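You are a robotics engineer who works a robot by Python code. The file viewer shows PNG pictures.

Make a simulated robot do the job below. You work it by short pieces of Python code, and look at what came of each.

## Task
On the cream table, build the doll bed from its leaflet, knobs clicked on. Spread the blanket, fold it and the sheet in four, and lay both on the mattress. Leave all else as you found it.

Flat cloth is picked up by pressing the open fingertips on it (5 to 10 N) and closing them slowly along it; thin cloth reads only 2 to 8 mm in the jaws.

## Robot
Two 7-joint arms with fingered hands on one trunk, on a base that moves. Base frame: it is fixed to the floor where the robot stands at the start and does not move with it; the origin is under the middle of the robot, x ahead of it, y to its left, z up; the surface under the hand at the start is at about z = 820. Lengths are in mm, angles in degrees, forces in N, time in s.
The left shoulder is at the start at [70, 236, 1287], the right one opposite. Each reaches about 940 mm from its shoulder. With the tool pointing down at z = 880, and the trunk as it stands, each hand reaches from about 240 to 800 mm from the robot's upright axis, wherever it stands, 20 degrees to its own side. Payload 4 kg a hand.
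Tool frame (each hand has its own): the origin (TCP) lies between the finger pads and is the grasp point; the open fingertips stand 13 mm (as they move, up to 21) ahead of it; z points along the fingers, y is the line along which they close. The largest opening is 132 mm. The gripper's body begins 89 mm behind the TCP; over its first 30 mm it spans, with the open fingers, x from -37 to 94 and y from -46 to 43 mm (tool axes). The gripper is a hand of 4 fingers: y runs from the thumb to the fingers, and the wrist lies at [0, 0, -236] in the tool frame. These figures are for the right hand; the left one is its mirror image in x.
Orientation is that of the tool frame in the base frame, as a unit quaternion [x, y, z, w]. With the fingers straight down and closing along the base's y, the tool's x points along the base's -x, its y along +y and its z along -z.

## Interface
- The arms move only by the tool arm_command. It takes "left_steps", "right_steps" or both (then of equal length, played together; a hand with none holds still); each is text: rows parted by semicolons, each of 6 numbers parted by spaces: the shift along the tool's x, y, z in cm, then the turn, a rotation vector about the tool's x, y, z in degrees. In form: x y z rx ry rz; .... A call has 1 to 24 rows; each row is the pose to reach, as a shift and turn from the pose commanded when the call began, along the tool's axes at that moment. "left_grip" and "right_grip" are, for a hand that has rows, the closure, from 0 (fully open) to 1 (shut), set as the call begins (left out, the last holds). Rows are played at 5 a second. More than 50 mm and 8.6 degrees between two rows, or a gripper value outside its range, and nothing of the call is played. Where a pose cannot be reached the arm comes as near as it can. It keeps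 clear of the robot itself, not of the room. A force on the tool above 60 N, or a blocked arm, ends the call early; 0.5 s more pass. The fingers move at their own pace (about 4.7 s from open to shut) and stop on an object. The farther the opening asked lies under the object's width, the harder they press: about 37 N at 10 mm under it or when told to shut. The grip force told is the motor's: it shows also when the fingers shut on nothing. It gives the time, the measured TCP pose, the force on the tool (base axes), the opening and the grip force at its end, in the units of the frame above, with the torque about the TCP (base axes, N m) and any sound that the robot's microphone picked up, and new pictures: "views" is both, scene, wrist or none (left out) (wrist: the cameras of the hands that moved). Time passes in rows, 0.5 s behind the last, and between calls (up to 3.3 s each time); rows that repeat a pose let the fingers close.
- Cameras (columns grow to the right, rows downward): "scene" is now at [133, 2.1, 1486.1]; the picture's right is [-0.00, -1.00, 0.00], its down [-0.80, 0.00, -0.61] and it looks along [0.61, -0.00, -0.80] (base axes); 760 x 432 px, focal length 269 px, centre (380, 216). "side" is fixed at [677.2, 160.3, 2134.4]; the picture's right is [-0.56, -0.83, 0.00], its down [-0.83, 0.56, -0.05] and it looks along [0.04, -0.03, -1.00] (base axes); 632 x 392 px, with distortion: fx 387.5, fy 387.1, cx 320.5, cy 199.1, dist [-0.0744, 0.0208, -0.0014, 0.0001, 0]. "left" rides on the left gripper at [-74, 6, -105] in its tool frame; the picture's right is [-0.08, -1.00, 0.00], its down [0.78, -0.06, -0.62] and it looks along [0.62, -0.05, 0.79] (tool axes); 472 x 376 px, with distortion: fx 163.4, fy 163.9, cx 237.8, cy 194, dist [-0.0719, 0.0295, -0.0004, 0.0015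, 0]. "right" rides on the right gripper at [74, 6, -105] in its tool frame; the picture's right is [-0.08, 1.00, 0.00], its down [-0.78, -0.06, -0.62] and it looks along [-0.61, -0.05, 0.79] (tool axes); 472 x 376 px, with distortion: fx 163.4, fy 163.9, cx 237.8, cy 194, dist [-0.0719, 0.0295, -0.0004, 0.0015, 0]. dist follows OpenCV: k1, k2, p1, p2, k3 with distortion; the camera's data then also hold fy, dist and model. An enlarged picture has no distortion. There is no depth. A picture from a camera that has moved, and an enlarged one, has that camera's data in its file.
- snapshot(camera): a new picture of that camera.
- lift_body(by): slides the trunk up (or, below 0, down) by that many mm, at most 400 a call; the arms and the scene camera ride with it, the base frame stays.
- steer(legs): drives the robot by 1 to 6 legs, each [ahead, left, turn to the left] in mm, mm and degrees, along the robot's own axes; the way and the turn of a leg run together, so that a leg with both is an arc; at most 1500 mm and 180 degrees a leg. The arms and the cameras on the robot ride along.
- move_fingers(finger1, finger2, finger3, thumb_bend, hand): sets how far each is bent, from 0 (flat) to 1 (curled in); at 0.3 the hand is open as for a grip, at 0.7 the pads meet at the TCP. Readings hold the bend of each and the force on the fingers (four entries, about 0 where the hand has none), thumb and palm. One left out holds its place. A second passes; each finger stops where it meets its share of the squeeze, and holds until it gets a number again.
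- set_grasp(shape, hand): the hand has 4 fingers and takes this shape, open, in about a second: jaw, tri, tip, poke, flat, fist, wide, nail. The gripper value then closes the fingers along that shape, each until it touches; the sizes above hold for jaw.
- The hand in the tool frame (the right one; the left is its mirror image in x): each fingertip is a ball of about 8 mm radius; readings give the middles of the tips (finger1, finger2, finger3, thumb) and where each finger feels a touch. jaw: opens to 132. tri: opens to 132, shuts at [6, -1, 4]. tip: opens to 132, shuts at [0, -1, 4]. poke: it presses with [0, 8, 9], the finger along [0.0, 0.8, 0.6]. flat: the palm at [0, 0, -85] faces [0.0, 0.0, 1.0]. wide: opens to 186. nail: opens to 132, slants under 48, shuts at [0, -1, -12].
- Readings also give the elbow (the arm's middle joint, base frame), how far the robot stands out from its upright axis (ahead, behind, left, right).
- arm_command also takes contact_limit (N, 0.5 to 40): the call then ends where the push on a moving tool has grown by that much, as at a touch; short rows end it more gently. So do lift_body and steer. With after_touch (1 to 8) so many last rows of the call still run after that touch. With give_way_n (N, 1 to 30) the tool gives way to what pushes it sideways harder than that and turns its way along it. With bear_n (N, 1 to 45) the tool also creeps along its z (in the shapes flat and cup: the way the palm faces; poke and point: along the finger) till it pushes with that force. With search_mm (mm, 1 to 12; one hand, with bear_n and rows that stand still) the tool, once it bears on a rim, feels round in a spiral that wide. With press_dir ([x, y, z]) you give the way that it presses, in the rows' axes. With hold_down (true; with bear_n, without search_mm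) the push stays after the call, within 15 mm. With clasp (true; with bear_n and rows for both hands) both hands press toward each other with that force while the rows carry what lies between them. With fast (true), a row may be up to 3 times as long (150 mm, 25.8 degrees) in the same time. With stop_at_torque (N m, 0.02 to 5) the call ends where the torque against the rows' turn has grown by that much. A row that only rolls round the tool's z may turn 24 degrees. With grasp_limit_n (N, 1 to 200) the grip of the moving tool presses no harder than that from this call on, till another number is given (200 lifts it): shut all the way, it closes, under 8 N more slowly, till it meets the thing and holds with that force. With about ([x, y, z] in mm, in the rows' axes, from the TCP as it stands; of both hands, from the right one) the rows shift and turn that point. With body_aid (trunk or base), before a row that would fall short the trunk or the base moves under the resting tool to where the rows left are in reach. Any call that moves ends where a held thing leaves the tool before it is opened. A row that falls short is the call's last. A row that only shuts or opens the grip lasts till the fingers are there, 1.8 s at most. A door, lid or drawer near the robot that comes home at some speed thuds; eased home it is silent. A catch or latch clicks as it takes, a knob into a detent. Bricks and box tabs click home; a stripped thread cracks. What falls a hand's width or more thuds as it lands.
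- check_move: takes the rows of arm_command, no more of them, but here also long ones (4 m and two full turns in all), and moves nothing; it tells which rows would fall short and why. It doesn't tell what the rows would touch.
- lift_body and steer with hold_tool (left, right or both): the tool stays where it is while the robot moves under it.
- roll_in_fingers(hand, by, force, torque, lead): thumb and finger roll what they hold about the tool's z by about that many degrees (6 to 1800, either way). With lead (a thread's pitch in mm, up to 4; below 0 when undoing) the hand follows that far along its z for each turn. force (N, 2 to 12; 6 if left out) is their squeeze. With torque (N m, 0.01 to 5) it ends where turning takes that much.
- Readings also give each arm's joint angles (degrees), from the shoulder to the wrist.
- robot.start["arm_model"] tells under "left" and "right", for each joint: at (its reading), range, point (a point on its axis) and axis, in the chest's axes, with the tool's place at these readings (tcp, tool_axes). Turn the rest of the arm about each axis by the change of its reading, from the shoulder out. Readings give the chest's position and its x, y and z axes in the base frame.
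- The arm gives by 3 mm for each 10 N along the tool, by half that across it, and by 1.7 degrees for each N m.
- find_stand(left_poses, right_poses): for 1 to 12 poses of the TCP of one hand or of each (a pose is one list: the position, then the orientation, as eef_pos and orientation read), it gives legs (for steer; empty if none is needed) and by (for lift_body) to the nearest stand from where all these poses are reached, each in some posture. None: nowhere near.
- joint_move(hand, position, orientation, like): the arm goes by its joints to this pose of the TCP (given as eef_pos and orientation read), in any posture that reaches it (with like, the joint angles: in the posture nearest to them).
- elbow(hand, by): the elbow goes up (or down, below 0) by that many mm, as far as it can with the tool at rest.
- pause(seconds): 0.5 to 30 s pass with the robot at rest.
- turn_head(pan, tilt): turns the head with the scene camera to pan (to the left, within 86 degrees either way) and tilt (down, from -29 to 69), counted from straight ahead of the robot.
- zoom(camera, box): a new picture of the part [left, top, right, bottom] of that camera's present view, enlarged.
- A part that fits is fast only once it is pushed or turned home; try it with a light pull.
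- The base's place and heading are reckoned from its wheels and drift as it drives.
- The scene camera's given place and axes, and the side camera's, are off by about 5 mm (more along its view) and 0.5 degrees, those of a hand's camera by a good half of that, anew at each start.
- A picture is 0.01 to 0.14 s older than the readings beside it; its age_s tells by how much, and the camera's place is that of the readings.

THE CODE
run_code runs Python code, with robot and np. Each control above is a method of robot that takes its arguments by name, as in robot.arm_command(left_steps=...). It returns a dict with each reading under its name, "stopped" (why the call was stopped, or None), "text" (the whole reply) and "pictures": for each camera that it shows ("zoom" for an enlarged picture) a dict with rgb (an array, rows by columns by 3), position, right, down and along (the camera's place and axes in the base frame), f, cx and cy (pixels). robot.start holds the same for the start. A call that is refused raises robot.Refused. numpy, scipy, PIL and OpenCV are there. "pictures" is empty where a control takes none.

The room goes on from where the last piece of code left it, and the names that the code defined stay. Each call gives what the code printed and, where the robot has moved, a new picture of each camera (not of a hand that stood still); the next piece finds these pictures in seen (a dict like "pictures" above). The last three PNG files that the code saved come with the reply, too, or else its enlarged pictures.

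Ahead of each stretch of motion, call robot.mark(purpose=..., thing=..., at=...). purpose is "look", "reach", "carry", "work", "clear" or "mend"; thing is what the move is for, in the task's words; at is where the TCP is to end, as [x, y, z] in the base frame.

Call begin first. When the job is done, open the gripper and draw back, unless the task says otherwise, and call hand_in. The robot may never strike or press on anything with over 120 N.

Request:
begin()

```text
The code runs in /workdir/runs/start0.
time_s: 0.0
left_eef_pos: [490.0, 396.7, 1028.1]
left_orientation: [-0.001, 1.0, -0.002, -0.002]
left_contact_force: [0.0, 0.0, 0.0]
left_ft_torque: [0.0, 0.0, 0.0]
left_finger_gap: 131.8
left_grasp_force: 0.1
left_shape: jaw
left_bend: [0.3, 0.3, 0.3, 0.3]
left_finger forces: [0.0, 0.0, 0.0, 0.0, 0.0, 0.1]
left_fingertips: [[-23.3, 74.4, 4.9], [0.5, 74.4, 5.1], [23.1, 73.5, 4.8], [-0.2, -76.1, 5.0]]
left_joint angles: [-35.1, 134.1, 18.4, 109.1, -54.5, 24.9, -131.9]
left_elbow: [238.0, 478.0, 1473.2]
right_eef_pos: [561.3, 27.8, 1111.6]
right_orientation: [-0.001, 1.0, -0.001, 0.004]
right_contact_force: [0.0, 0.0, 0.0]
right_ft_torque: [0.0, 0.0, 0.0]
right_finger_gap: 131.8
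right_grasp_force: 0.2
right_shape: jaw
right_bend: [0.3, 0.3, 0.3, 0.3]
right_finger forces: [0.1, 0.0, 0.0, 0.0, 0.0, 0.0]
right_fingertips: [[24.1, 73.7, 4.6], [-0.4, 74.0, 5.5], [-22.8, 73.1, 5.5], [-0.1, -75.3, 4.8]]
right_joint angles: [124.2, -1.1, -118.3, 78.2, -68.8, 38.5, 77.9]
right_elbow: [364.9, -200.8, 1469.1]
trunk travel left (down, up): [-766.0, 174.0]
robot x, y, heading: [-0.3, 0.8, -0.2]
stands out: [610.0, 290.0, 560.0, 300.0]
chest position: [4.7, 2.1, 1286.4]
chest axes: [[1.0, 0.0, -0.0036], [0.0, 1.0, -0.0017], [0.0036, 0.0017, 1.0]]
head pan, tilt: [-0.2, 52.4]
at 0 s; pictures: scene, right, left, side
```

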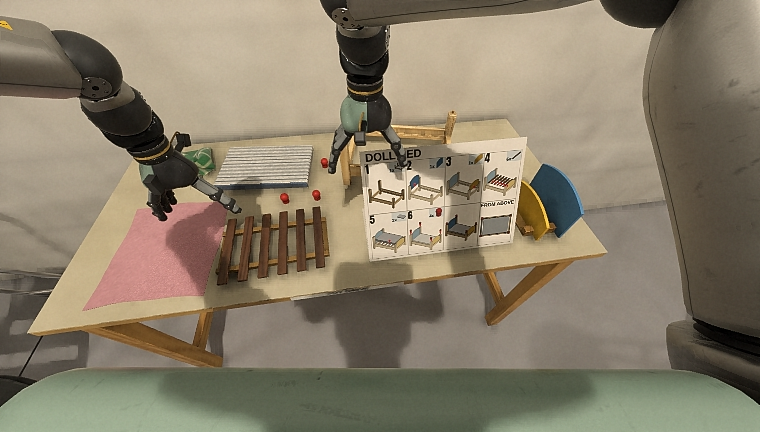

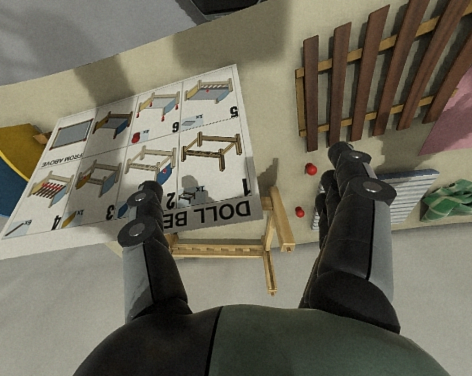

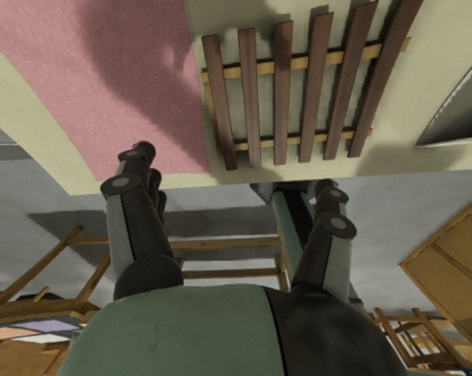

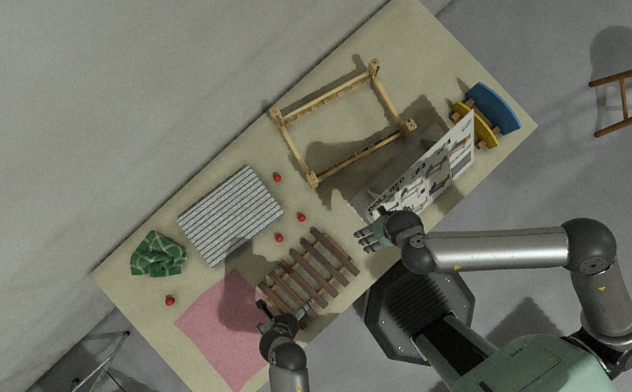

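```python
from PIL import Image
import cv2
def save(p,name):
    Image.fromarray(np.asarray(p['rgb']).astype(np.uint8)).save(name)
z=robot.zoom(camera='scene',box=[355,130,535,265])
print(z['text'])
print(z['pictures']['zoom']['rgb'].shape)
print({k:v for k,v in z['pictures']['zoom'].items() if k!='rgb'})
save(z['pictures']['zoom'],'a.png')
z=robot.zoom(camera='side',box=[250,40,540,220]);save(z['pictures']['zoom'],'b.png')
z=robot.zoom(camera='side',box=[100,150,380,392]);save(z['pictures']['zoom'],'c.png')
print(robot.start.keys())
print(robot.start['arm_model'])
```

```text
3.20 times; it has an f, cx and cy of its own
(432, 760, 3)
{'position': array([ 133. ,    2.1, 1486.1]), 'right': array([-0.0043, -1.    ,  0.0017]), 'down': array([-0.795 ,  0.0024, -0.6066]), 'along': array([ 0.6066, -0.004 , -0.795 ]), 'f': 859.5, 'cx': 172.0, 'cy': 275.2, 'age_s': 0.049}
dict_keys(['stopped', 'text', 'time_s', 'left_eef_pos', 'left_orientation', 'left_contact_force', 'left_ft_torque', 'left_finger_gap', 'left_grasp_force', 'left_shape', 'left_bend', 'left_finger forces', 'left_fingertips', 'left_joint angles', 'left_elbow', 'right_eef_pos', 'right_orientation', 'right_contact_force', 'right_ft_torque', 'right_finger_gap', 'right_grasp_force', 'right_shape', 'right_bend', 'right_finger forces', 'right_fingertips', 'right_joint angles', 'right_elbow', 'trunk travel left (down, up)', 'robot x, y, heading', 'stands out', 'chest position', 'chest axes', 'head pan, tilt', 'pictures', 'arm_model'])
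{'left': {'at': [-35.13, 134.07, 18.35, 109.08, -54.46, 24.87, -131.94], 'range': [[-66.0, 170.0], [-23.0, 147.0], [-147.0, 147.0], [2.0, 144.0], [-84.0, 84.0], [-115.0, 115.0], [-172.0, 172.0]], 'point': [[65.3, 160.1, 0.8], [65.3, 233.4, 0.9], [106.8, 308.2, 60.5], [232.1, 475.8, 188.2], [457.1, 371.3, 54.2], [481.8, 393.4, -16.9], [482.0, 393.4, -71.9]], 'axis': [[0.0, -1.0, -0.0017], [0.8199, 0.001, -0.5725], [-0.3982, -0.7176, -0.5714], [-0.1323, 0.6613, -0.7383], [-0.6731, -0.6067, -0.4229], [-0.669, 0.7433, -0.0017], [-0.0031, -0.0005, 1.0]], 'slides': [False, False, False, False, False, False, False], 'tcp': [482.6, 393.5, -253.2], 'tool_axes': [[-1.0, -0.0009, -0.0031], [-0.0009, 1.0, 0.0005], [0.0031, 0.0005, -1.0]]}, 'right': {'at': [124.16, -1.09, -118.28, 78.17, -68.83, 38.47, 77.94], 'range': [[-66.0, 170.0], [-23.0, 147.0], [-147.0, 147.0], [2.0, 144.0], [-84.0, 84.0], [-115.0, 115.0], [-172.0, 172.0]], 'point': [[65.3, -164.4, 0.2], [65.3, -237.6, 0.1], [151.3, -235.8, 58.9], [359.9, -203.7, 183.7], [500.6, 33.8, 126.6], [549.4, 23.8, 65.9], [550.3, 23.9, 10.9]], 'axis': [[0.0, -1.0, -0.0017], [0.5645, 0.0014, -0.8255], [0.8253, 0.018, 0.5644], [-0.5045, 0.4725, 0.7227], [0.7558, -0.163, 0.6342], [0.207, 0.9783, 0.0047], [0.0162, 0.0014, -0.9999]], 'slides': [False, False, False, False, False, False, False], 'tcp': [553.2, 24.1, -170.4], 'tool_axes': [[-0.9999, -0.0019, -0.0162], [-0.0019, 1.0, 0.0014], [0.0162, 0.0014, -0.9999]]}}
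at 0 s; pictures: a.png, b.png, c.png
```

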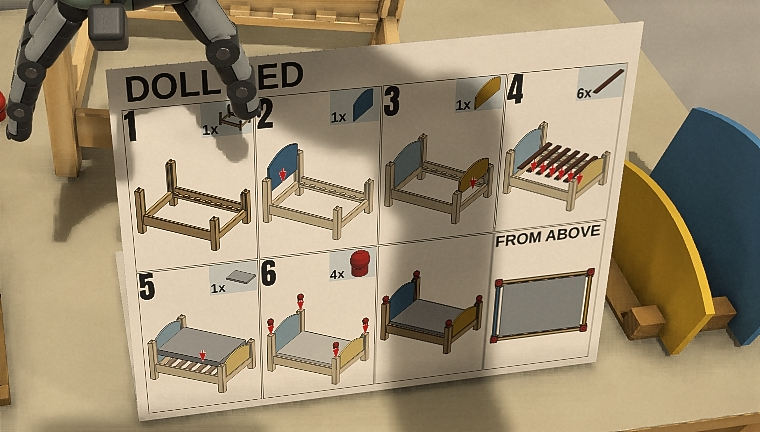

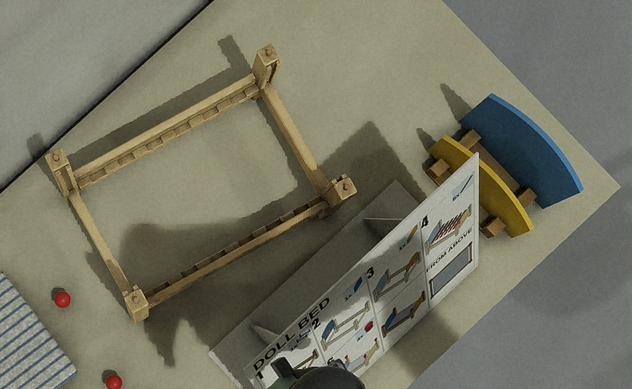

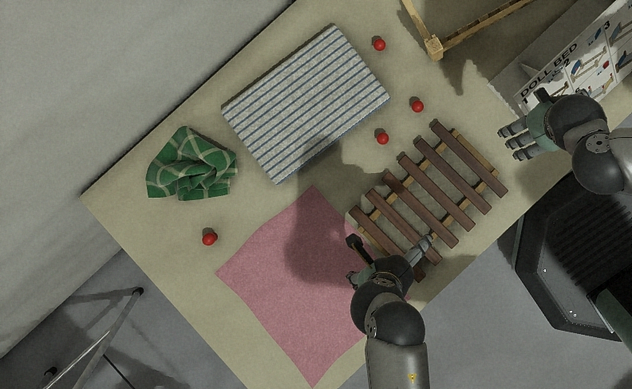

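```python
z=robot.zoom(camera='scene',box=[360,150,450,210]);save(z['pictures']['zoom'],'a.png')
z=robot.zoom(camera='scene',box=[435,145,525,210]);save(z['pictures']['zoom'],'b.png')
z=robot.zoom(camera='scene',box=[365,195,525,262]);save(z['pictures']['zoom'],'c.png')
```

```text
at 0 s; pictures: a.png, b.png, c.png
```

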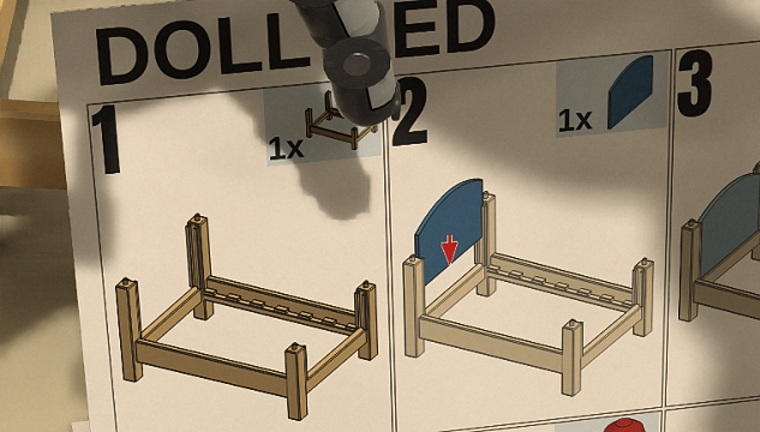

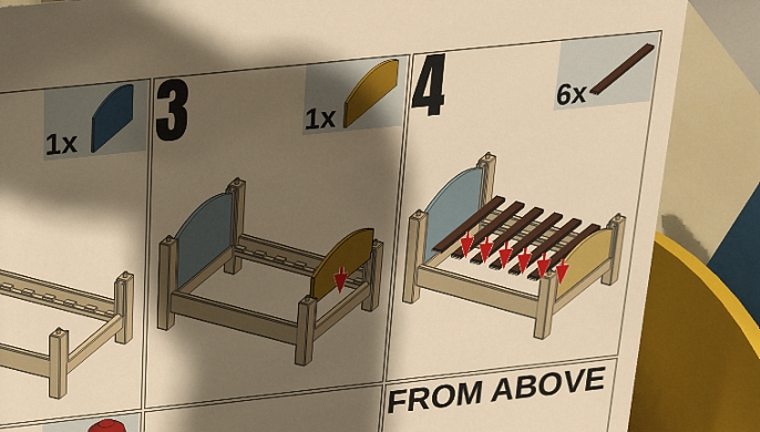

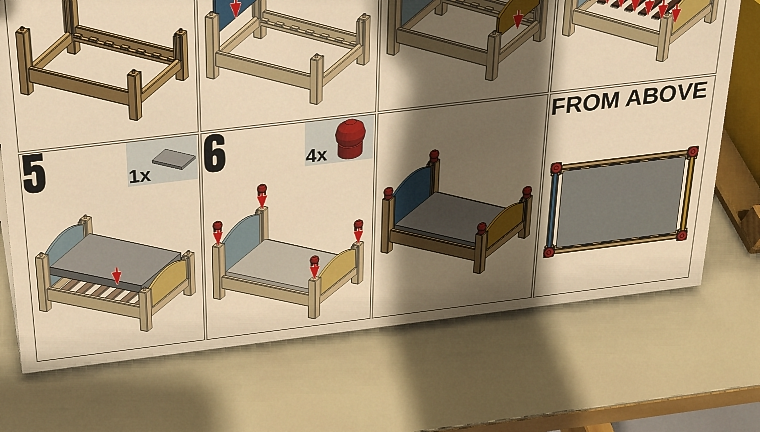

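```python
z=robot.zoom(camera='side',box=[260,50,430,195]);save(z['pictures']['zoom'],'a.png')
z=robot.zoom(camera='side',box=[430,70,540,160]);save(z['pictures']['zoom'],'b.png')
z=robot.zoom(camera='scene',box=[490,150,610,260]);save(z['pictures']['zoom'],'c.png')
```

```text
at 0 s; pictures: a.png, b.png, c.png
```

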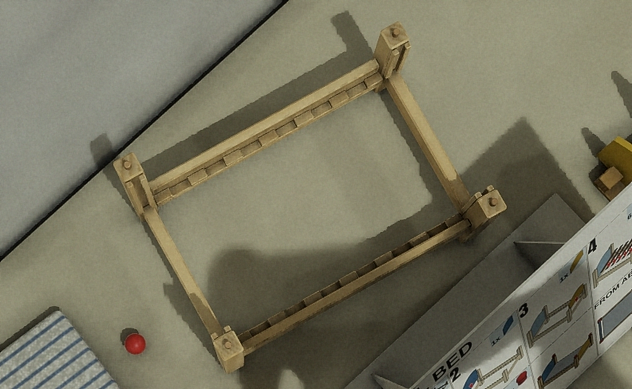

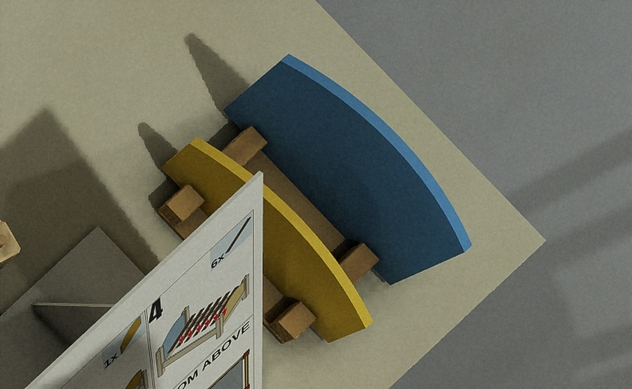

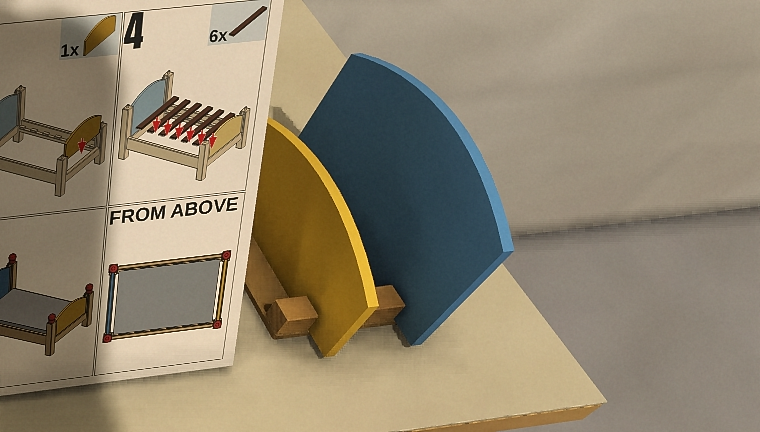

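```python
from scipy.spatial.transform import Rotation as Rot
from scipy.optimize import least_squares
np.set_printoptions(precision=1,suppress=True,linewidth=160)
for k,p in robot.start['pictures'].items():
    print(k,{a:(np.round(b,4).tolist() if isinstance(b,np.ndarray) else b) for a,b in p.items() if a!='rgb'})
def ray(p,u,v):
    f=p['f']; fy=p.get('fy',f)
    x=(u-p['cx'])/f; y=(v-p['cy'])/fy
    if p.get('dist') is not None:
        K=np.array([[f,0,p['cx']],[0,fy,p['cy']],[0,0,1.]])
        q=cv2.undistortPointsIter(np.array([[[u,v]]],float),K,np.array(p['dist'],float),None,None,(3,100,1e-10))[0,0]
        x,y=q
    d=np.array(p['along'])+x*np.array(p['right'])+y*np.array(p['down'])
    return np.array(p['position'],float),d/np.linalg.norm(d)
def onz(p,u,v,z):
    o,d=ray(p,u,v); return o+d*(z-o[2])/d[2]
def proj(p,X):
    X=np.atleast_2d(np.array(X,float))-p['position']
    c=np.c_[X@p['right'],X@p['down'],X@p['along']]
    f=p['f']; fy=p.get('fy',f)
    x=c[:,0]/c[:,2]; y=c[:,1]/c[:,2]
    if p.get('dist') is not None:
        k1,k2,p1,p2,k3=p['dist']; r2=x*x+y*y; s=1+k1*r2+k2*r2**2+k3*r2**3
        x,y=x*s+2*p1*x*y+p2*(r2+2*x*x), y*s+p1*(r2+2*y*y)+2*p2*x*y
    return np.c_[x*f+p['cx'],y*fy+p['cy']]
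def tri(*obs):
    A=np.zeros((3,3));b=np.zeros(3);rs=[]
    for p,u,v in obs:
        o,d=ray(p,u,v);M=np.eye(3)-np.outer(d,d);A+=M;b+=M@o;rs.append((o,M))
    X=np.linalg.solve(A,b)
    return X,[round(float(np.linalg.norm(M@(X-o))),1) for o,M in rs]
def zoom(cam,box,name=None):
    p=robot.zoom(camera=cam,box=[int(round(b)) for b in box])['pictures']['zoom']
    if name: save(p,name)
    return p
zA=zoom('side',[345,50,430,140],'a.png')
zB=zoom('side',[260,100,345,195],'b.png')
zC=zoom('scene',[330,100,470,195],'c.png')
for p in (zA,zB,zC): print({a:(np.round(b,4).tolist() if isinstance(b,np.ndarray) else b) for a,b in p.items() if a!='rgb'})
```

```text
scene {'position': [133.0, 2.1, 1486.1], 'right': [-0.0043, -1.0, 0.0017], 'down': [-0.795, 0.0024, -0.6066], 'along': [0.6066, -0.004, -0.795], 'f': 268.6, 'cx': 380.0, 'cy': 216.0, 'age_s': 0.049}
right {'position': [486.1, 33.3, 1216.5], 'right': [0.0774, 0.997, -0.0013], 'down': [0.7788, -0.0596, 0.6245], 'along': [0.6226, -0.0493, -0.7809], 'f': 163.4, 'cx': 237.8, 'cy': 194.0, 'fy': 163.9, 'dist': [-0.0719, 0.0295, -0.0004, 0.0015, 0.0], 'model': 'radial', 'age_s': 0.047}
left {'position': [566.0, 403.1, 1132.6], 'right': [0.0767, -0.997, 0.0028], 'down': [-0.7829, -0.0585, 0.6193], 'along': [-0.6174, -0.0497, -0.7851], 'f': 163.4, 'cx': 237.8, 'cy': 194.0, 'fy': 163.9, 'dist': [-0.0719, 0.0295, -0.0004, 0.0015, 0.0], 'model': 'radial', 'age_s': 0.025}
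side {'position': [677.2, 160.3, 2134.4], 'right': [-0.5625, -0.8268, 0.0], 'down': [-0.8259, 0.562, -0.0451], 'along': [0.0373, -0.0254, -0.999], 'f': 387.5, 'cx': 320.5, 'cy': 199.1, 'fy': 387.1, 'dist': [-0.0744, 0.0208, -0.0014, 0.0001, 0.0], 'model': 'radial', 'age_s': 0.033}
{'position': [677.2, 160.3, 2134.4], 'right': [-0.5625, -0.8268, 0.0], 'down': [-0.8259, 0.562, -0.0451], 'along': [0.0373, -0.0254, -0.999], 'f': 1637.5, 'cx': 29.0, 'cy': 639.8, 'age_s': 0.033}
{'position': [677.2, 160.3, 2134.4], 'right': [-0.5625, -0.8268, 0.0], 'down': [-0.8259, 0.562, -0.0451], 'along': [0.0373, -0.0254, -0.999], 'f': 1576.8, 'cx': 389.6, 'cy': 405.8, 'age_s': 0.033}
{'position': [133.0, 2.1, 1486.1], 'right': [-0.0043, -1.0, 0.0017], 'down': [-0.795, 0.0024, -0.6066], 'along': [0.6066, -0.004, -0.795], 'f': 1221.5, 'cx': 289.1, 'cy': 527.5, 'age_s': 0.049}
at 0 s; pictures: a.png, b.png, c.png
```

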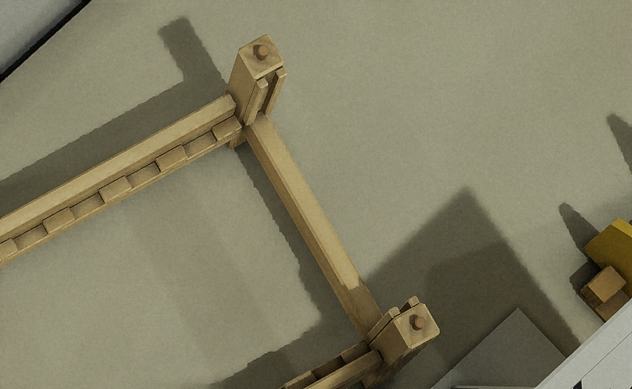

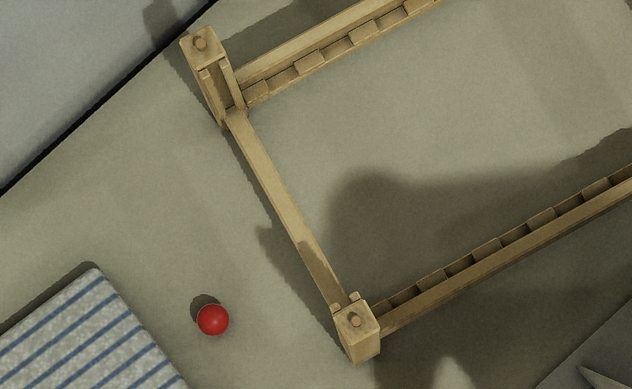

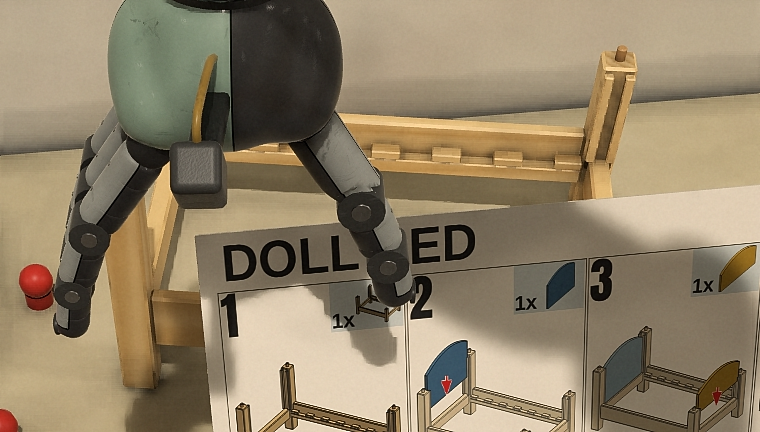

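```python
S0=robot.start['pictures']['scene'];D0=robot.start['pictures']['side'];R0=robot.start['pictures']['right'];L0=robot.start['pictures']['left']
print('peg far right',tri((zA,262,50),(zC,622,49)))
print('table corner',tri((D0,537,125),(S0,606,253)))
z1=zoom('side',[245,215,375,335],'a.png')
z2=zoom('scene',[205,195,345,295],'b.png')
z3=zoom('scene',[170,135,340,215],'c.png')
```

```text
peg far right (array([ 978.5, -251.2,  971.9]), [2.7, 2.7])
table corner (array([ 513.3, -651.8,  809.8]), [1.8, 1.8])
at 0 s; pictures: a.png, b.png, c.png
```

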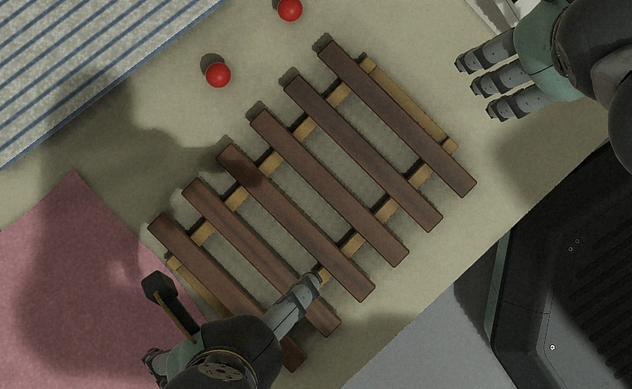

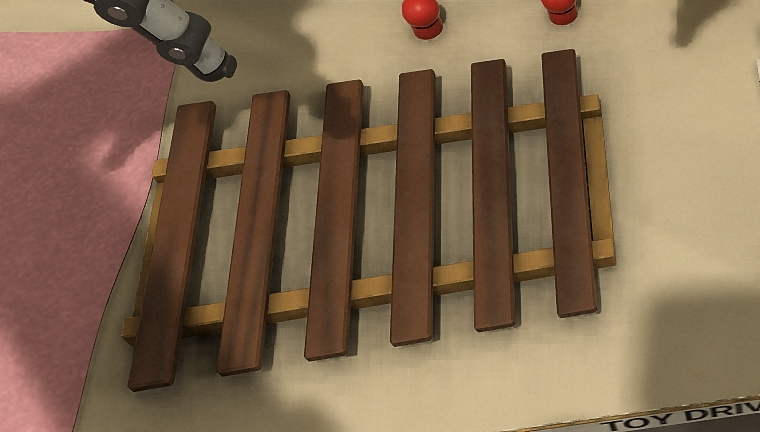

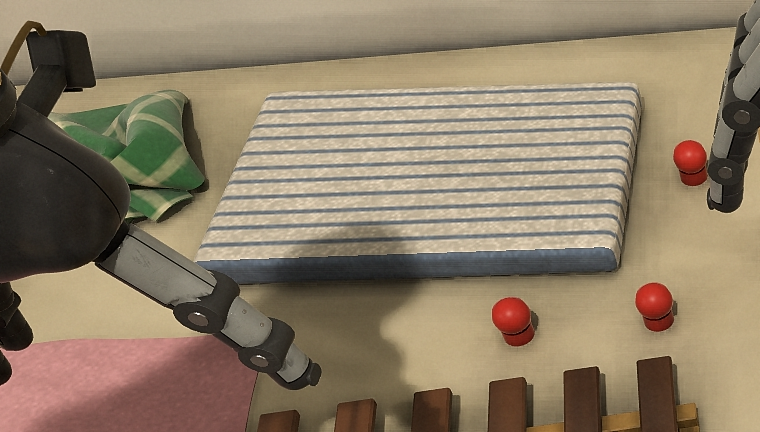

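```python
def ortho(p,x0,x1,y0,y1,z,s=1.0,grid=50,name=None,pts=None):
    # picture up = +x, picture right = -y
    H=int((x1-x0)*s);W=int((y1-y0)*s)
    xs=x1-(np.arange(H)+0.5)/s; ys=y1-(np.arange(W)+0.5)/s
    X,Y=np.meshgrid(xs,ys,indexing='ij')
    P=np.c_[X.ravel(),Y.ravel(),np.full(X.size,z)]
    uv=proj(p,P).astype(np.float32)
    back=((P-p['position'])@p['along'])<=0
    uv[back]=-10
    im=cv2.remap(np.ascontiguousarray(p['rgb']).astype(np.uint8),uv[:,0].reshape(H,W),uv[:,1].reshape(H,W),cv2.INTER_CUBIC)
    if grid:
        ov=im.copy()
        for x in np.arange(np.ceil(x0/grid)*grid,x1,grid):
            r=int((x1-x)*s);cv2.line(ov,(0,r),(W,r),(0,255,255),1)
        for y in np.arange(np.ceil(y0/grid)*grid,y1,grid):
            c=int((y1-y)*s);cv2.line(ov,(c,0),(c,H),(0,255,255),1)
        im=cv2.addWeighted(ov,0.25,im,0.75,0)
        for x in np.arange(np.ceil(x0/grid)*grid,x1,grid):
            r=int((x1-x)*s);cv2.putText(im,str(int(x)),(2,r-2),0,0.38,(255,255,0),1)
        for y in np.arange(np.ceil(y0/grid)*grid,y1,grid):
            c=int((y1-y)*s);cv2.putText(im,str(int(y)),(c+2,10),0,0.38,(255,255,0),1)
    if pts is not None:
        for q in pts: cv2.circle(im,(int((y1-q[1])*s),int((x1-q[0])*s)),3,(255,0,255),1)
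    if name: Image.fromarray(im).save(name)
    return im
im=ortho(D0,250,1150,-750,900,815,0.8,100,'a.png')
im=ortho(S0,250,1150,-750,900,815,0.8,100,'b.png')
```

```text
at 0 s; pictures: a.png, b.png
```

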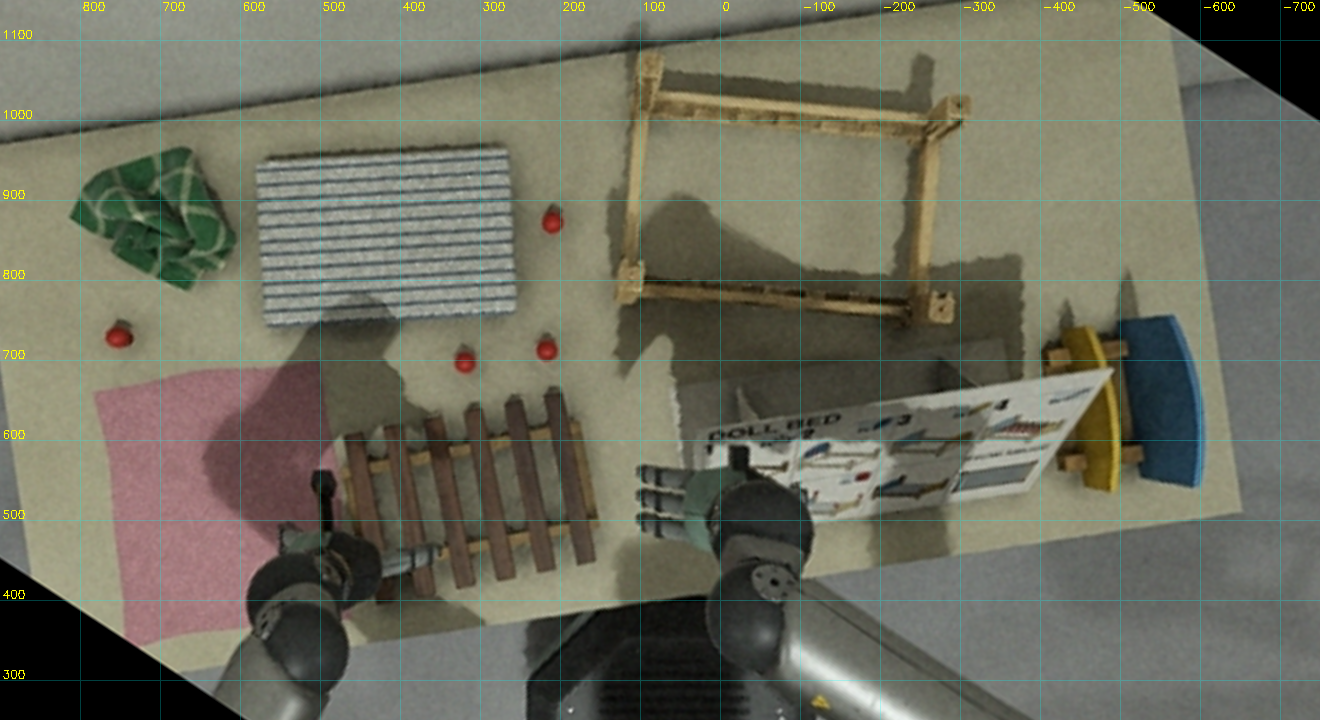

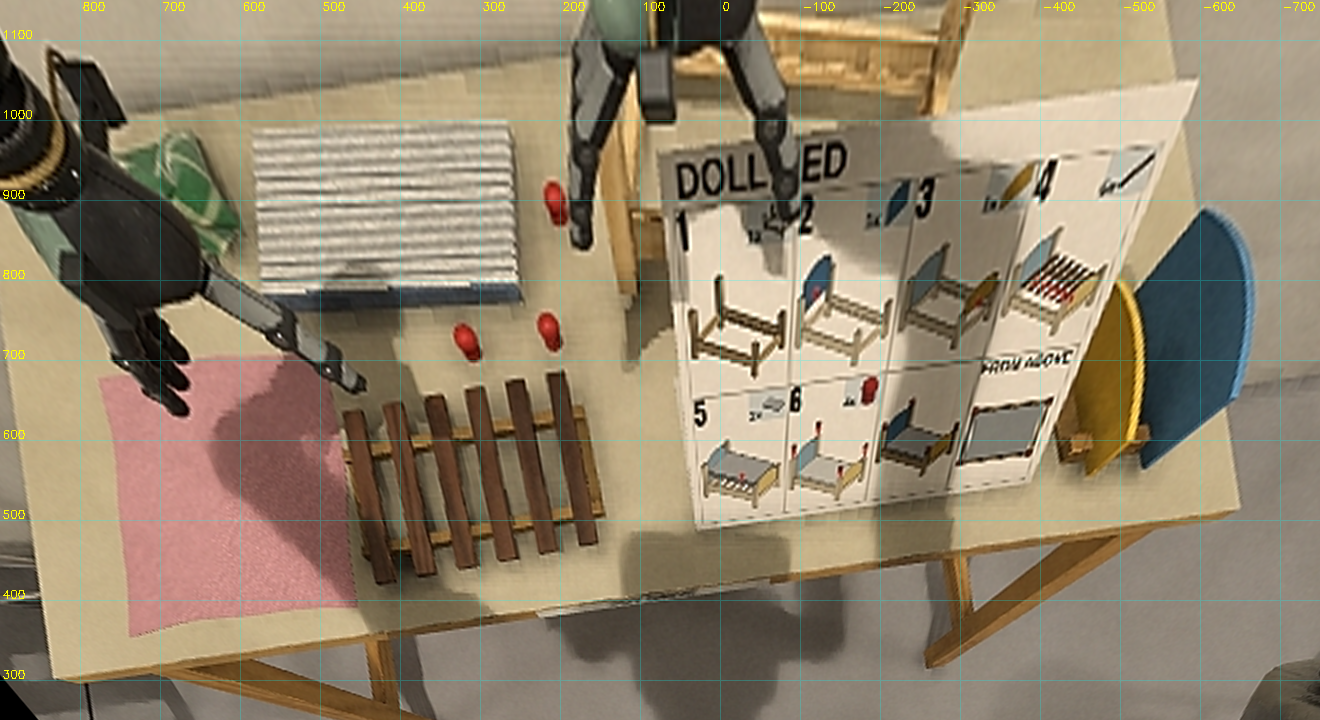

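```python
zoom('side',[340,230,632,392],'a.png')
zoom('left',[200,120,472,376],'b.png')
qd=[0,1,0,0]
def qyaw(a): # fingers down, tool rotated by a about base z
    return (Rot.from_euler('z',a,degrees=True)*Rot.from_quat([0,1,0,0])).as_quat().tolist()
for P in ([[980,-251,1000],[760,-240,1000]],[[1030,90,960],[800,110,960]],[[620,-500,950]]):
    r=robot.find_stand(right_poses=[p+qd for p in P]);print('R',P,r['text'])
    r=robot.find_stand(left_poses=[p+qd for p in P]);print('L',P,r['text'])
print([m for m in dir(robot) if not m.startswith('_')])
```

```text
R [[980, -251, 1000], [760, -240, 1000]] legs: [[375.0, 0.0, 0.0]]
by: 0.0
L [[980, -251, 1000], [760, -240, 1000]] legs: [[375.0, -225.0, 0.0], [0.0, 0.0, -15.0]]
by: 0.0
R [[1030, 90, 960], [800, 110, 960]] legs: [[375.0, 150.0, 0.0], [0.0, 0.0, 15.0]]
by: 0.0
L [[1030, 90, 960], [800, 110, 960]] legs: [[450.0, -150.0, 0.0]]
by: 0.0
R [[620, -500, 950]] legs: [[75.0, 0.0, 0.0]]
by: 0.0
L [[620, -500, 950]] legs: [[225.0, -300.0, 0.0]]
by: 0.0
['Refused', 'start']
at 0 s; pictures: scene, side, a.png, b.png
```

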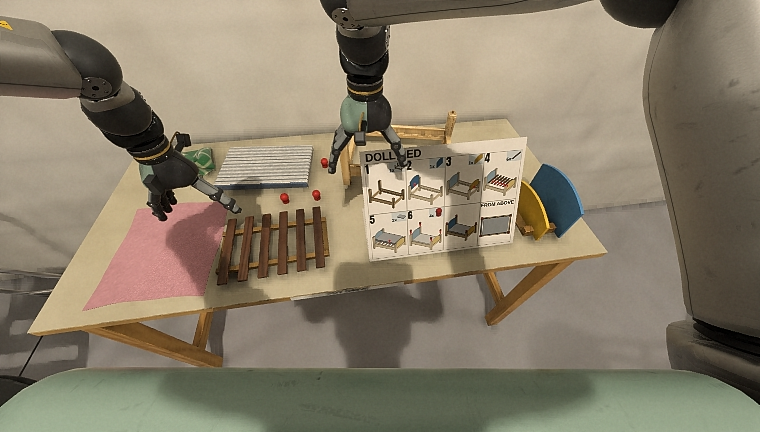

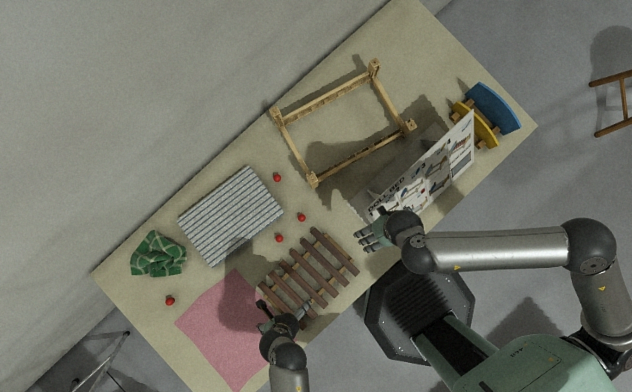

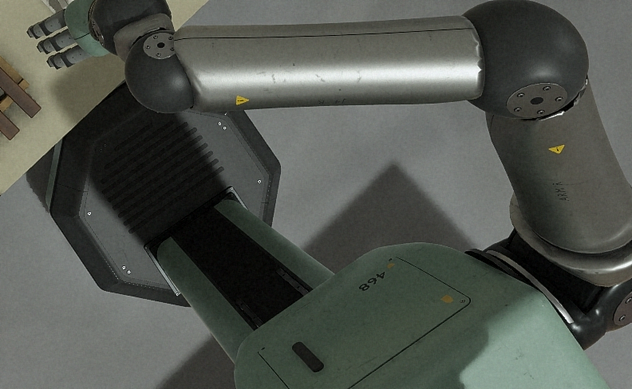

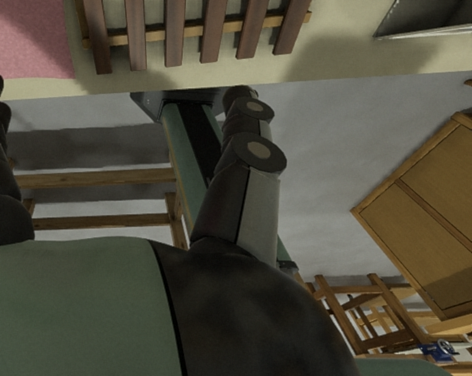

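```python
zr=zoom('side',[340,230,632,392])
for z in (150,250,350):
    print(z,'col foot',onz(zr,150,248,z),onz(zr,228,190,z),'base',onz(zr,50,215,z),onz(zr,105,288,z),onz(zr,280,165,z),onz(zr,182,305,z))
for z in (1300,1350,1400,1440):
    print(z,'chest',onz(zr,240,345,z),onz(zr,380,248,z),onz(zr,330,278,z), 'scene',onz(S0,380,368,z))
for z in (700,800,900,1000,1100):
    print(z,'col up',onz(zr,252,328,z),onz(zr,305,292,z))
zl=zoom('side',[350,90,500,240],'a.png')
zs=zoom('scene',[350,120,540,270],'b.png')
print(tri((D0,473,109),(S0,527,137)))
```

```text
150 col foot [-104.8  123.8  150. ] [ -97.3 -117.2  150. ] base [100.7 282.7 150. ] [-122.1  271.2  150. ] [-119.8 -259.4  150. ] [-262.8  137.7  150. ]
250 col foot [-65.4 125.7 250. ] [ -58.3 -103.3  250. ] base [129.8 276.6 250. ] [-81.8 265.7 250. ] [ -79.7 -238.3  250. ] [-215.4  138.8  250. ]
350 col foot [-26.  127.5 350. ] [-19.3 -89.3 350. ] base [158.8 270.4 350. ] [-41.5 260.1 350. ] [ -39.5 -217.1  350. ] [-168.  140.  350.]
1300 chest [ 214.9  124.5 1300. ] [ 213.8  -52.8 1300. ] [ 218.1    8.  1300. ] scene [ 158.6    1.7 1300. ]
1350 chest [ 242.6  126.6 1350. ] [ 241.6  -40.1 1350. ] [ 245.6   17.1 1350. ] scene [ 151.7    1.8 1350. ]
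1400 chest [ 270.3  128.8 1400. ] [ 269.3  -27.3 1400. ] [ 273.1   26.2 1400. ] scene [ 144.9    1.9 1400. ]
1440 chest [ 292.5  130.5 1440. ] [ 291.6  -17.1 1440. ] [ 295.1   33.5 1440. ] scene [ 139.3    2.  1440. ]
700 col up [-105.3   64.   700. ] [-107.   -50.5  700. ]
800 col up [-50.7  70.7 800. ] [-52.3 -35.8 800. ]
900 col up [  3.8  77.4 900. ] [  2.3 -21.1 900. ]
1000 col up [  58.4   84.1 1000. ] [  57.    -6.4 1000. ]
1100 col up [ 112.9   90.8 1100. ] [ 111.7    8.3 1100. ]
(array([ 685. , -360.8, 1080.4]), [0.6, 0.6])
at 0 s; pictures: a.png, b.png
```

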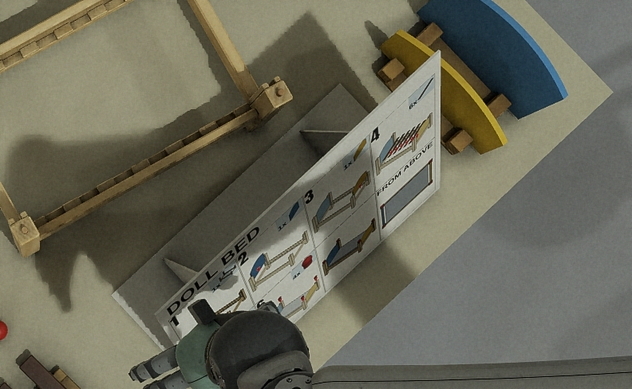

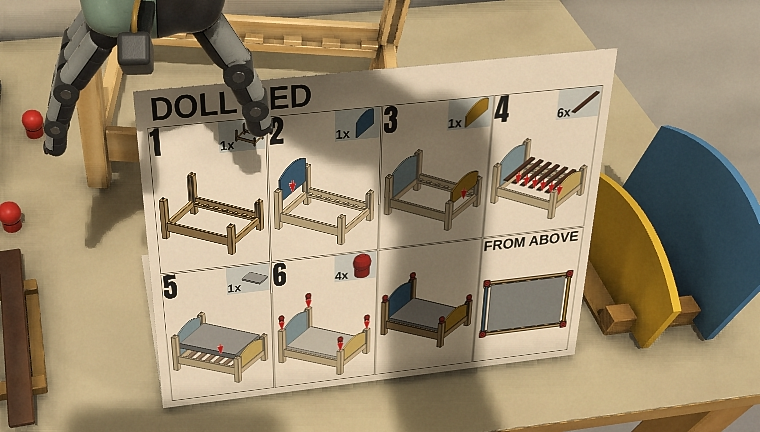

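```python
def orthoz(cam,base,x0,x1,y0,y1,z,s=4,grid=20,name=None,pts=None):
    # zoom on the region and rectify on plane z
    c=proj(base,[[x,y,z] for x in (x0,x1) for y in (y0,y1)])
    h,w=base['rgb'].shape[:2]
    box=[max(0,c[:,0].min()-1),max(0,c[:,1].min()-1),min(w,c[:,0].max()+1),min(h,c[:,1].max()+1)]
    p=zoom(cam,box)
    ortho(p,x0,x1,y0,y1,z,s,grid,name,pts)
    return p
def big(p,name,k=2,crop=None,grid=0):
    im=np.ascontiguousarray(p['rgb']).astype(np.uint8)
    x0=y0=0
    if crop: x0,y0,x1,y1=crop; im=im[y0:y1,x0:x1]
    im=cv2.resize(im,None,fx=k,fy=k,interpolation=cv2.INTER_CUBIC)
    Image.fromarray(im).save(name)
pA=zoom('side',[440,75,530,155]);big(pA,'a.png')
pB=zoom('scene',[505,158,595,248]);big(pB,'b.png')
pC=zoom('right',[0,110,70,220]);big(pC,'c.png')
```

```text
at 0 s; pictures: a.png, b.png, c.png
```

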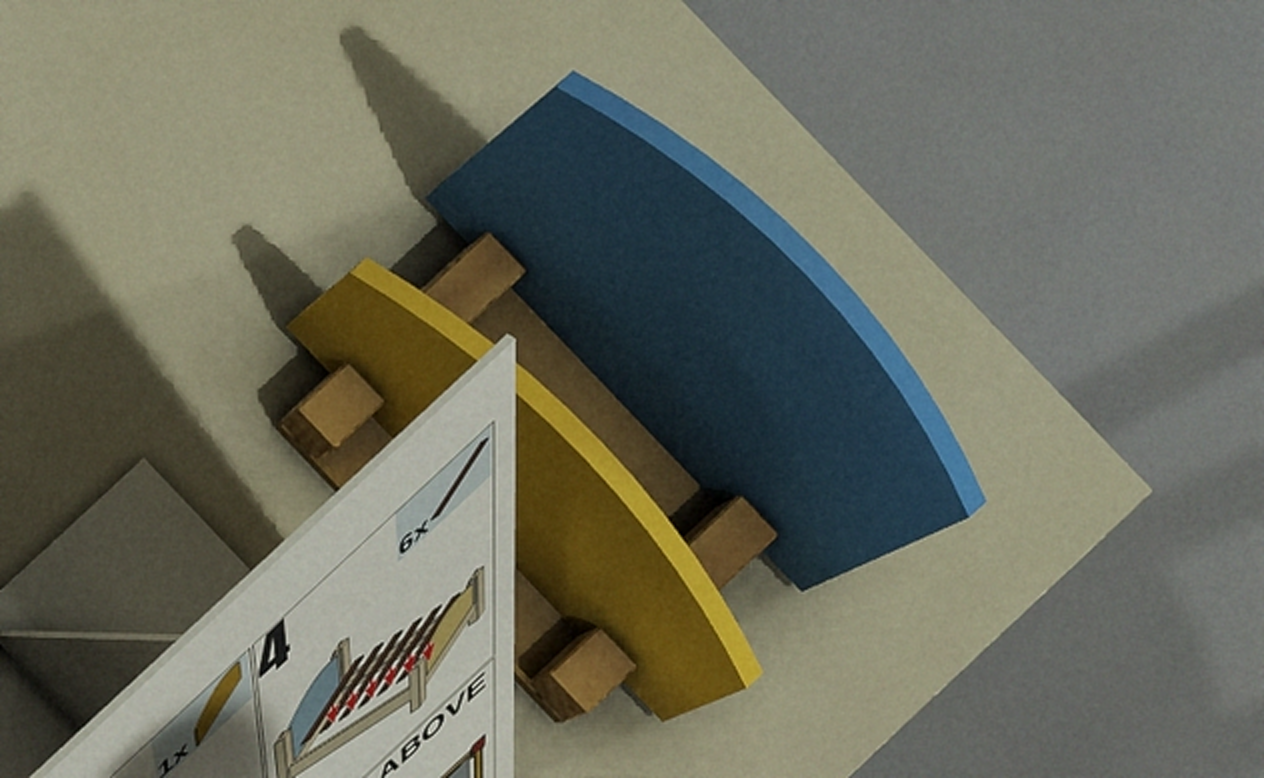

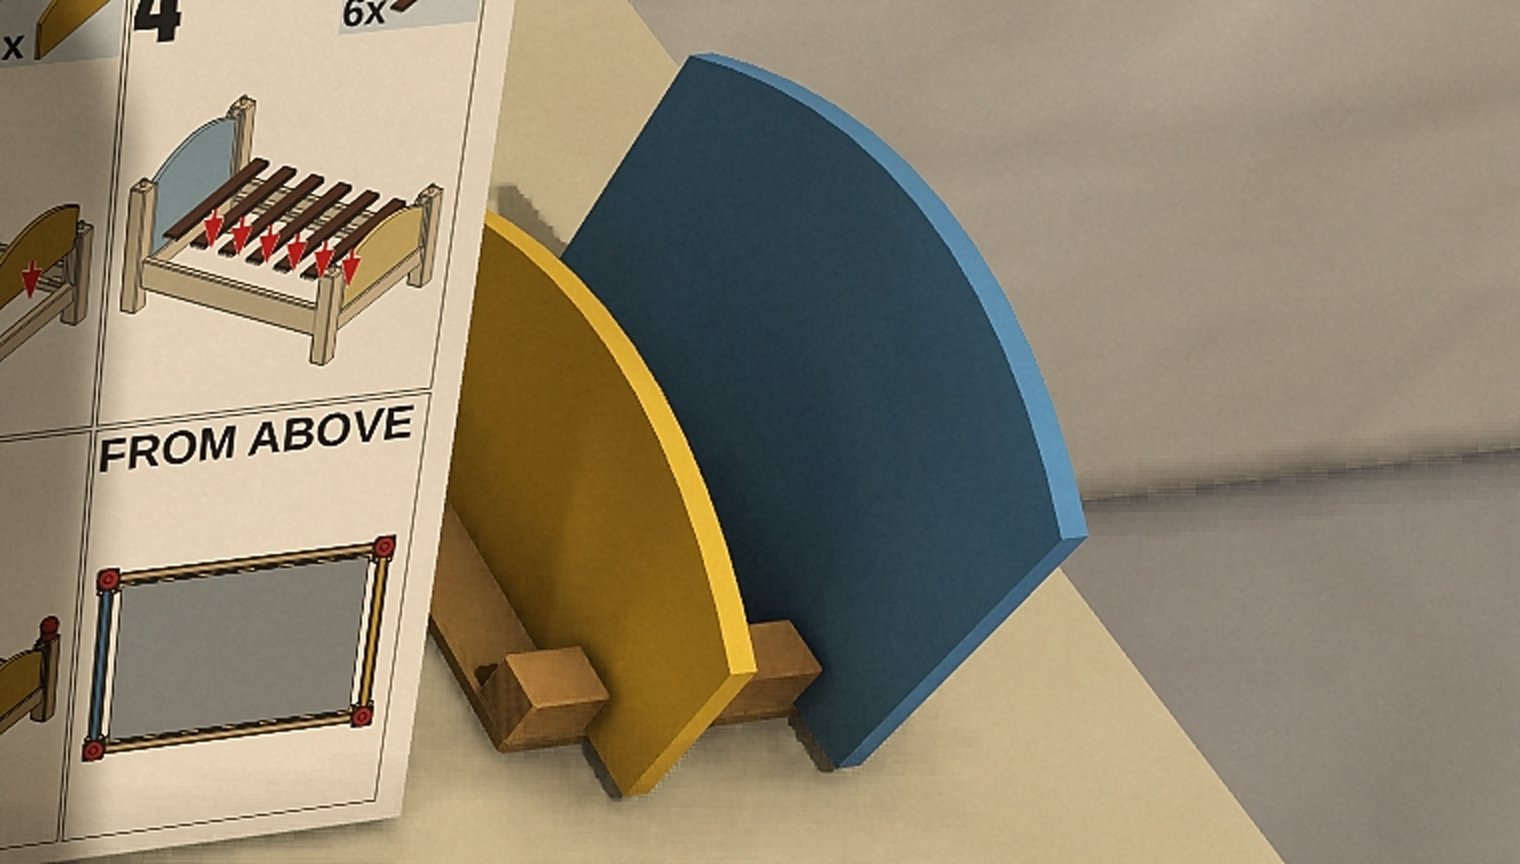

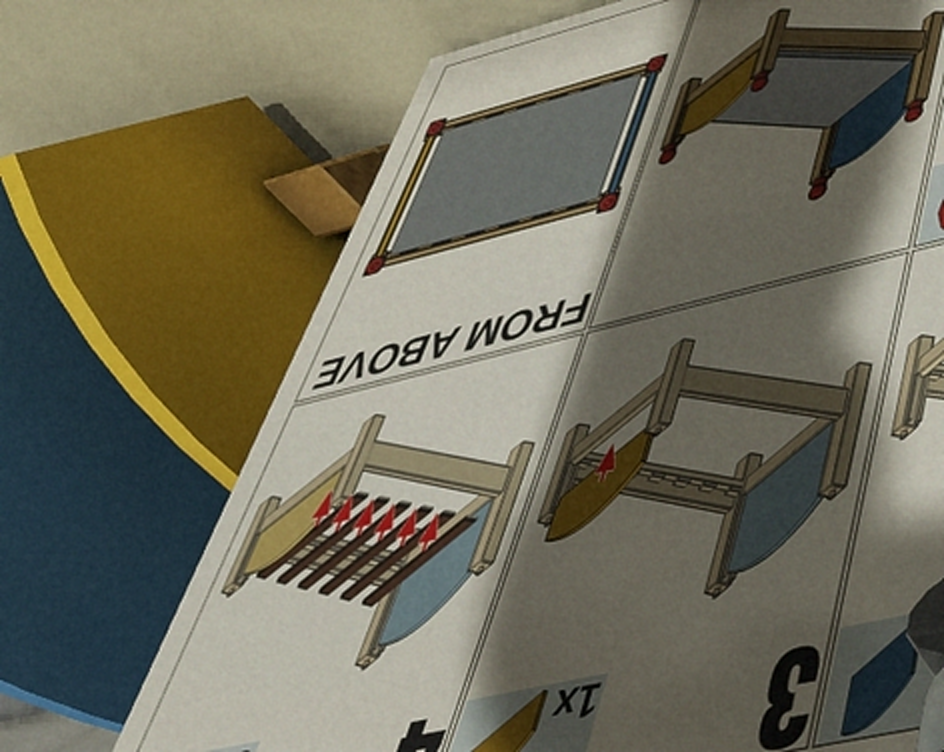

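```python
def t2(a,b): return tri((pA,a[0]/2,a[1]/2),(pB,b[0]/2,b[1]/2))
C={'blue far top L':((557,86),(690,57)),'blue far top R':((573,71),(712,53)),'blue near top L':((968,517),(1061,539)),'blue near top R':((986,501),(1087,537)),'blue near bot L':((803,591),(839,768)),
'yel near top L':((746,688),(731,673)),'yel near top R':((763,672),(757,671)),'yel near bot L':((663,721),(629,795)),'block':((560,713),(534,708)),'block2':((636,666),(609,697))}
for k,(a,b) in C.items(): print(k,*t2(a,b))
print('blue far bot',onz(pA,426/2,201/2,820))
print('yel far top',onz(pA,351/2,273/2,875),onz(pA,366/2,258/2,875),'bot',onz(pA,286/2,327/2,820))
p1=zoom('side',[360,52,392,86]);big(p1,'a.png')
p2=zoom('side',[392,108,424,142]);big(p2,'b.png')
p3=zoom('scene',[432,105,470,150]);big(p3,'c.png')
```

```text
blue far top L [ 746.8 -492.2  938.5] [0.2, 0.2]
blue far top R [ 747.9 -499.2  939.1] [0.2, 0.2]
blue near top L [ 552.2 -518.   942.5] [0.9, 0.9]
blue near top R [ 553.3 -526.   942. ] [1.2, 1.2]
blue near bot L [ 551.8 -517.4  830.2] [0.5, 0.5]
yel near top L [ 541.6 -448.1  895.3] [0.2, 0.2]
yel near top R [ 542.8 -456.4  894.6] [0.3, 0.3]
yel near bot L [ 541.5 -448.4  831.7] [0.5, 0.5]
block [ 564.7 -418.2  843.6] [4.3, 4.3]
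block2 [ 565.  -443.2  849.2] [0.0, 0.0]
blue far bot [ 745.7 -492.6  820. ]
yel far top [ 736.7 -428.8  875. ] [ 738.1 -436.2  875. ] bot [ 736.3 -423.4  820. ]
at 0 s; pictures: a.png, b.png, c.png
```

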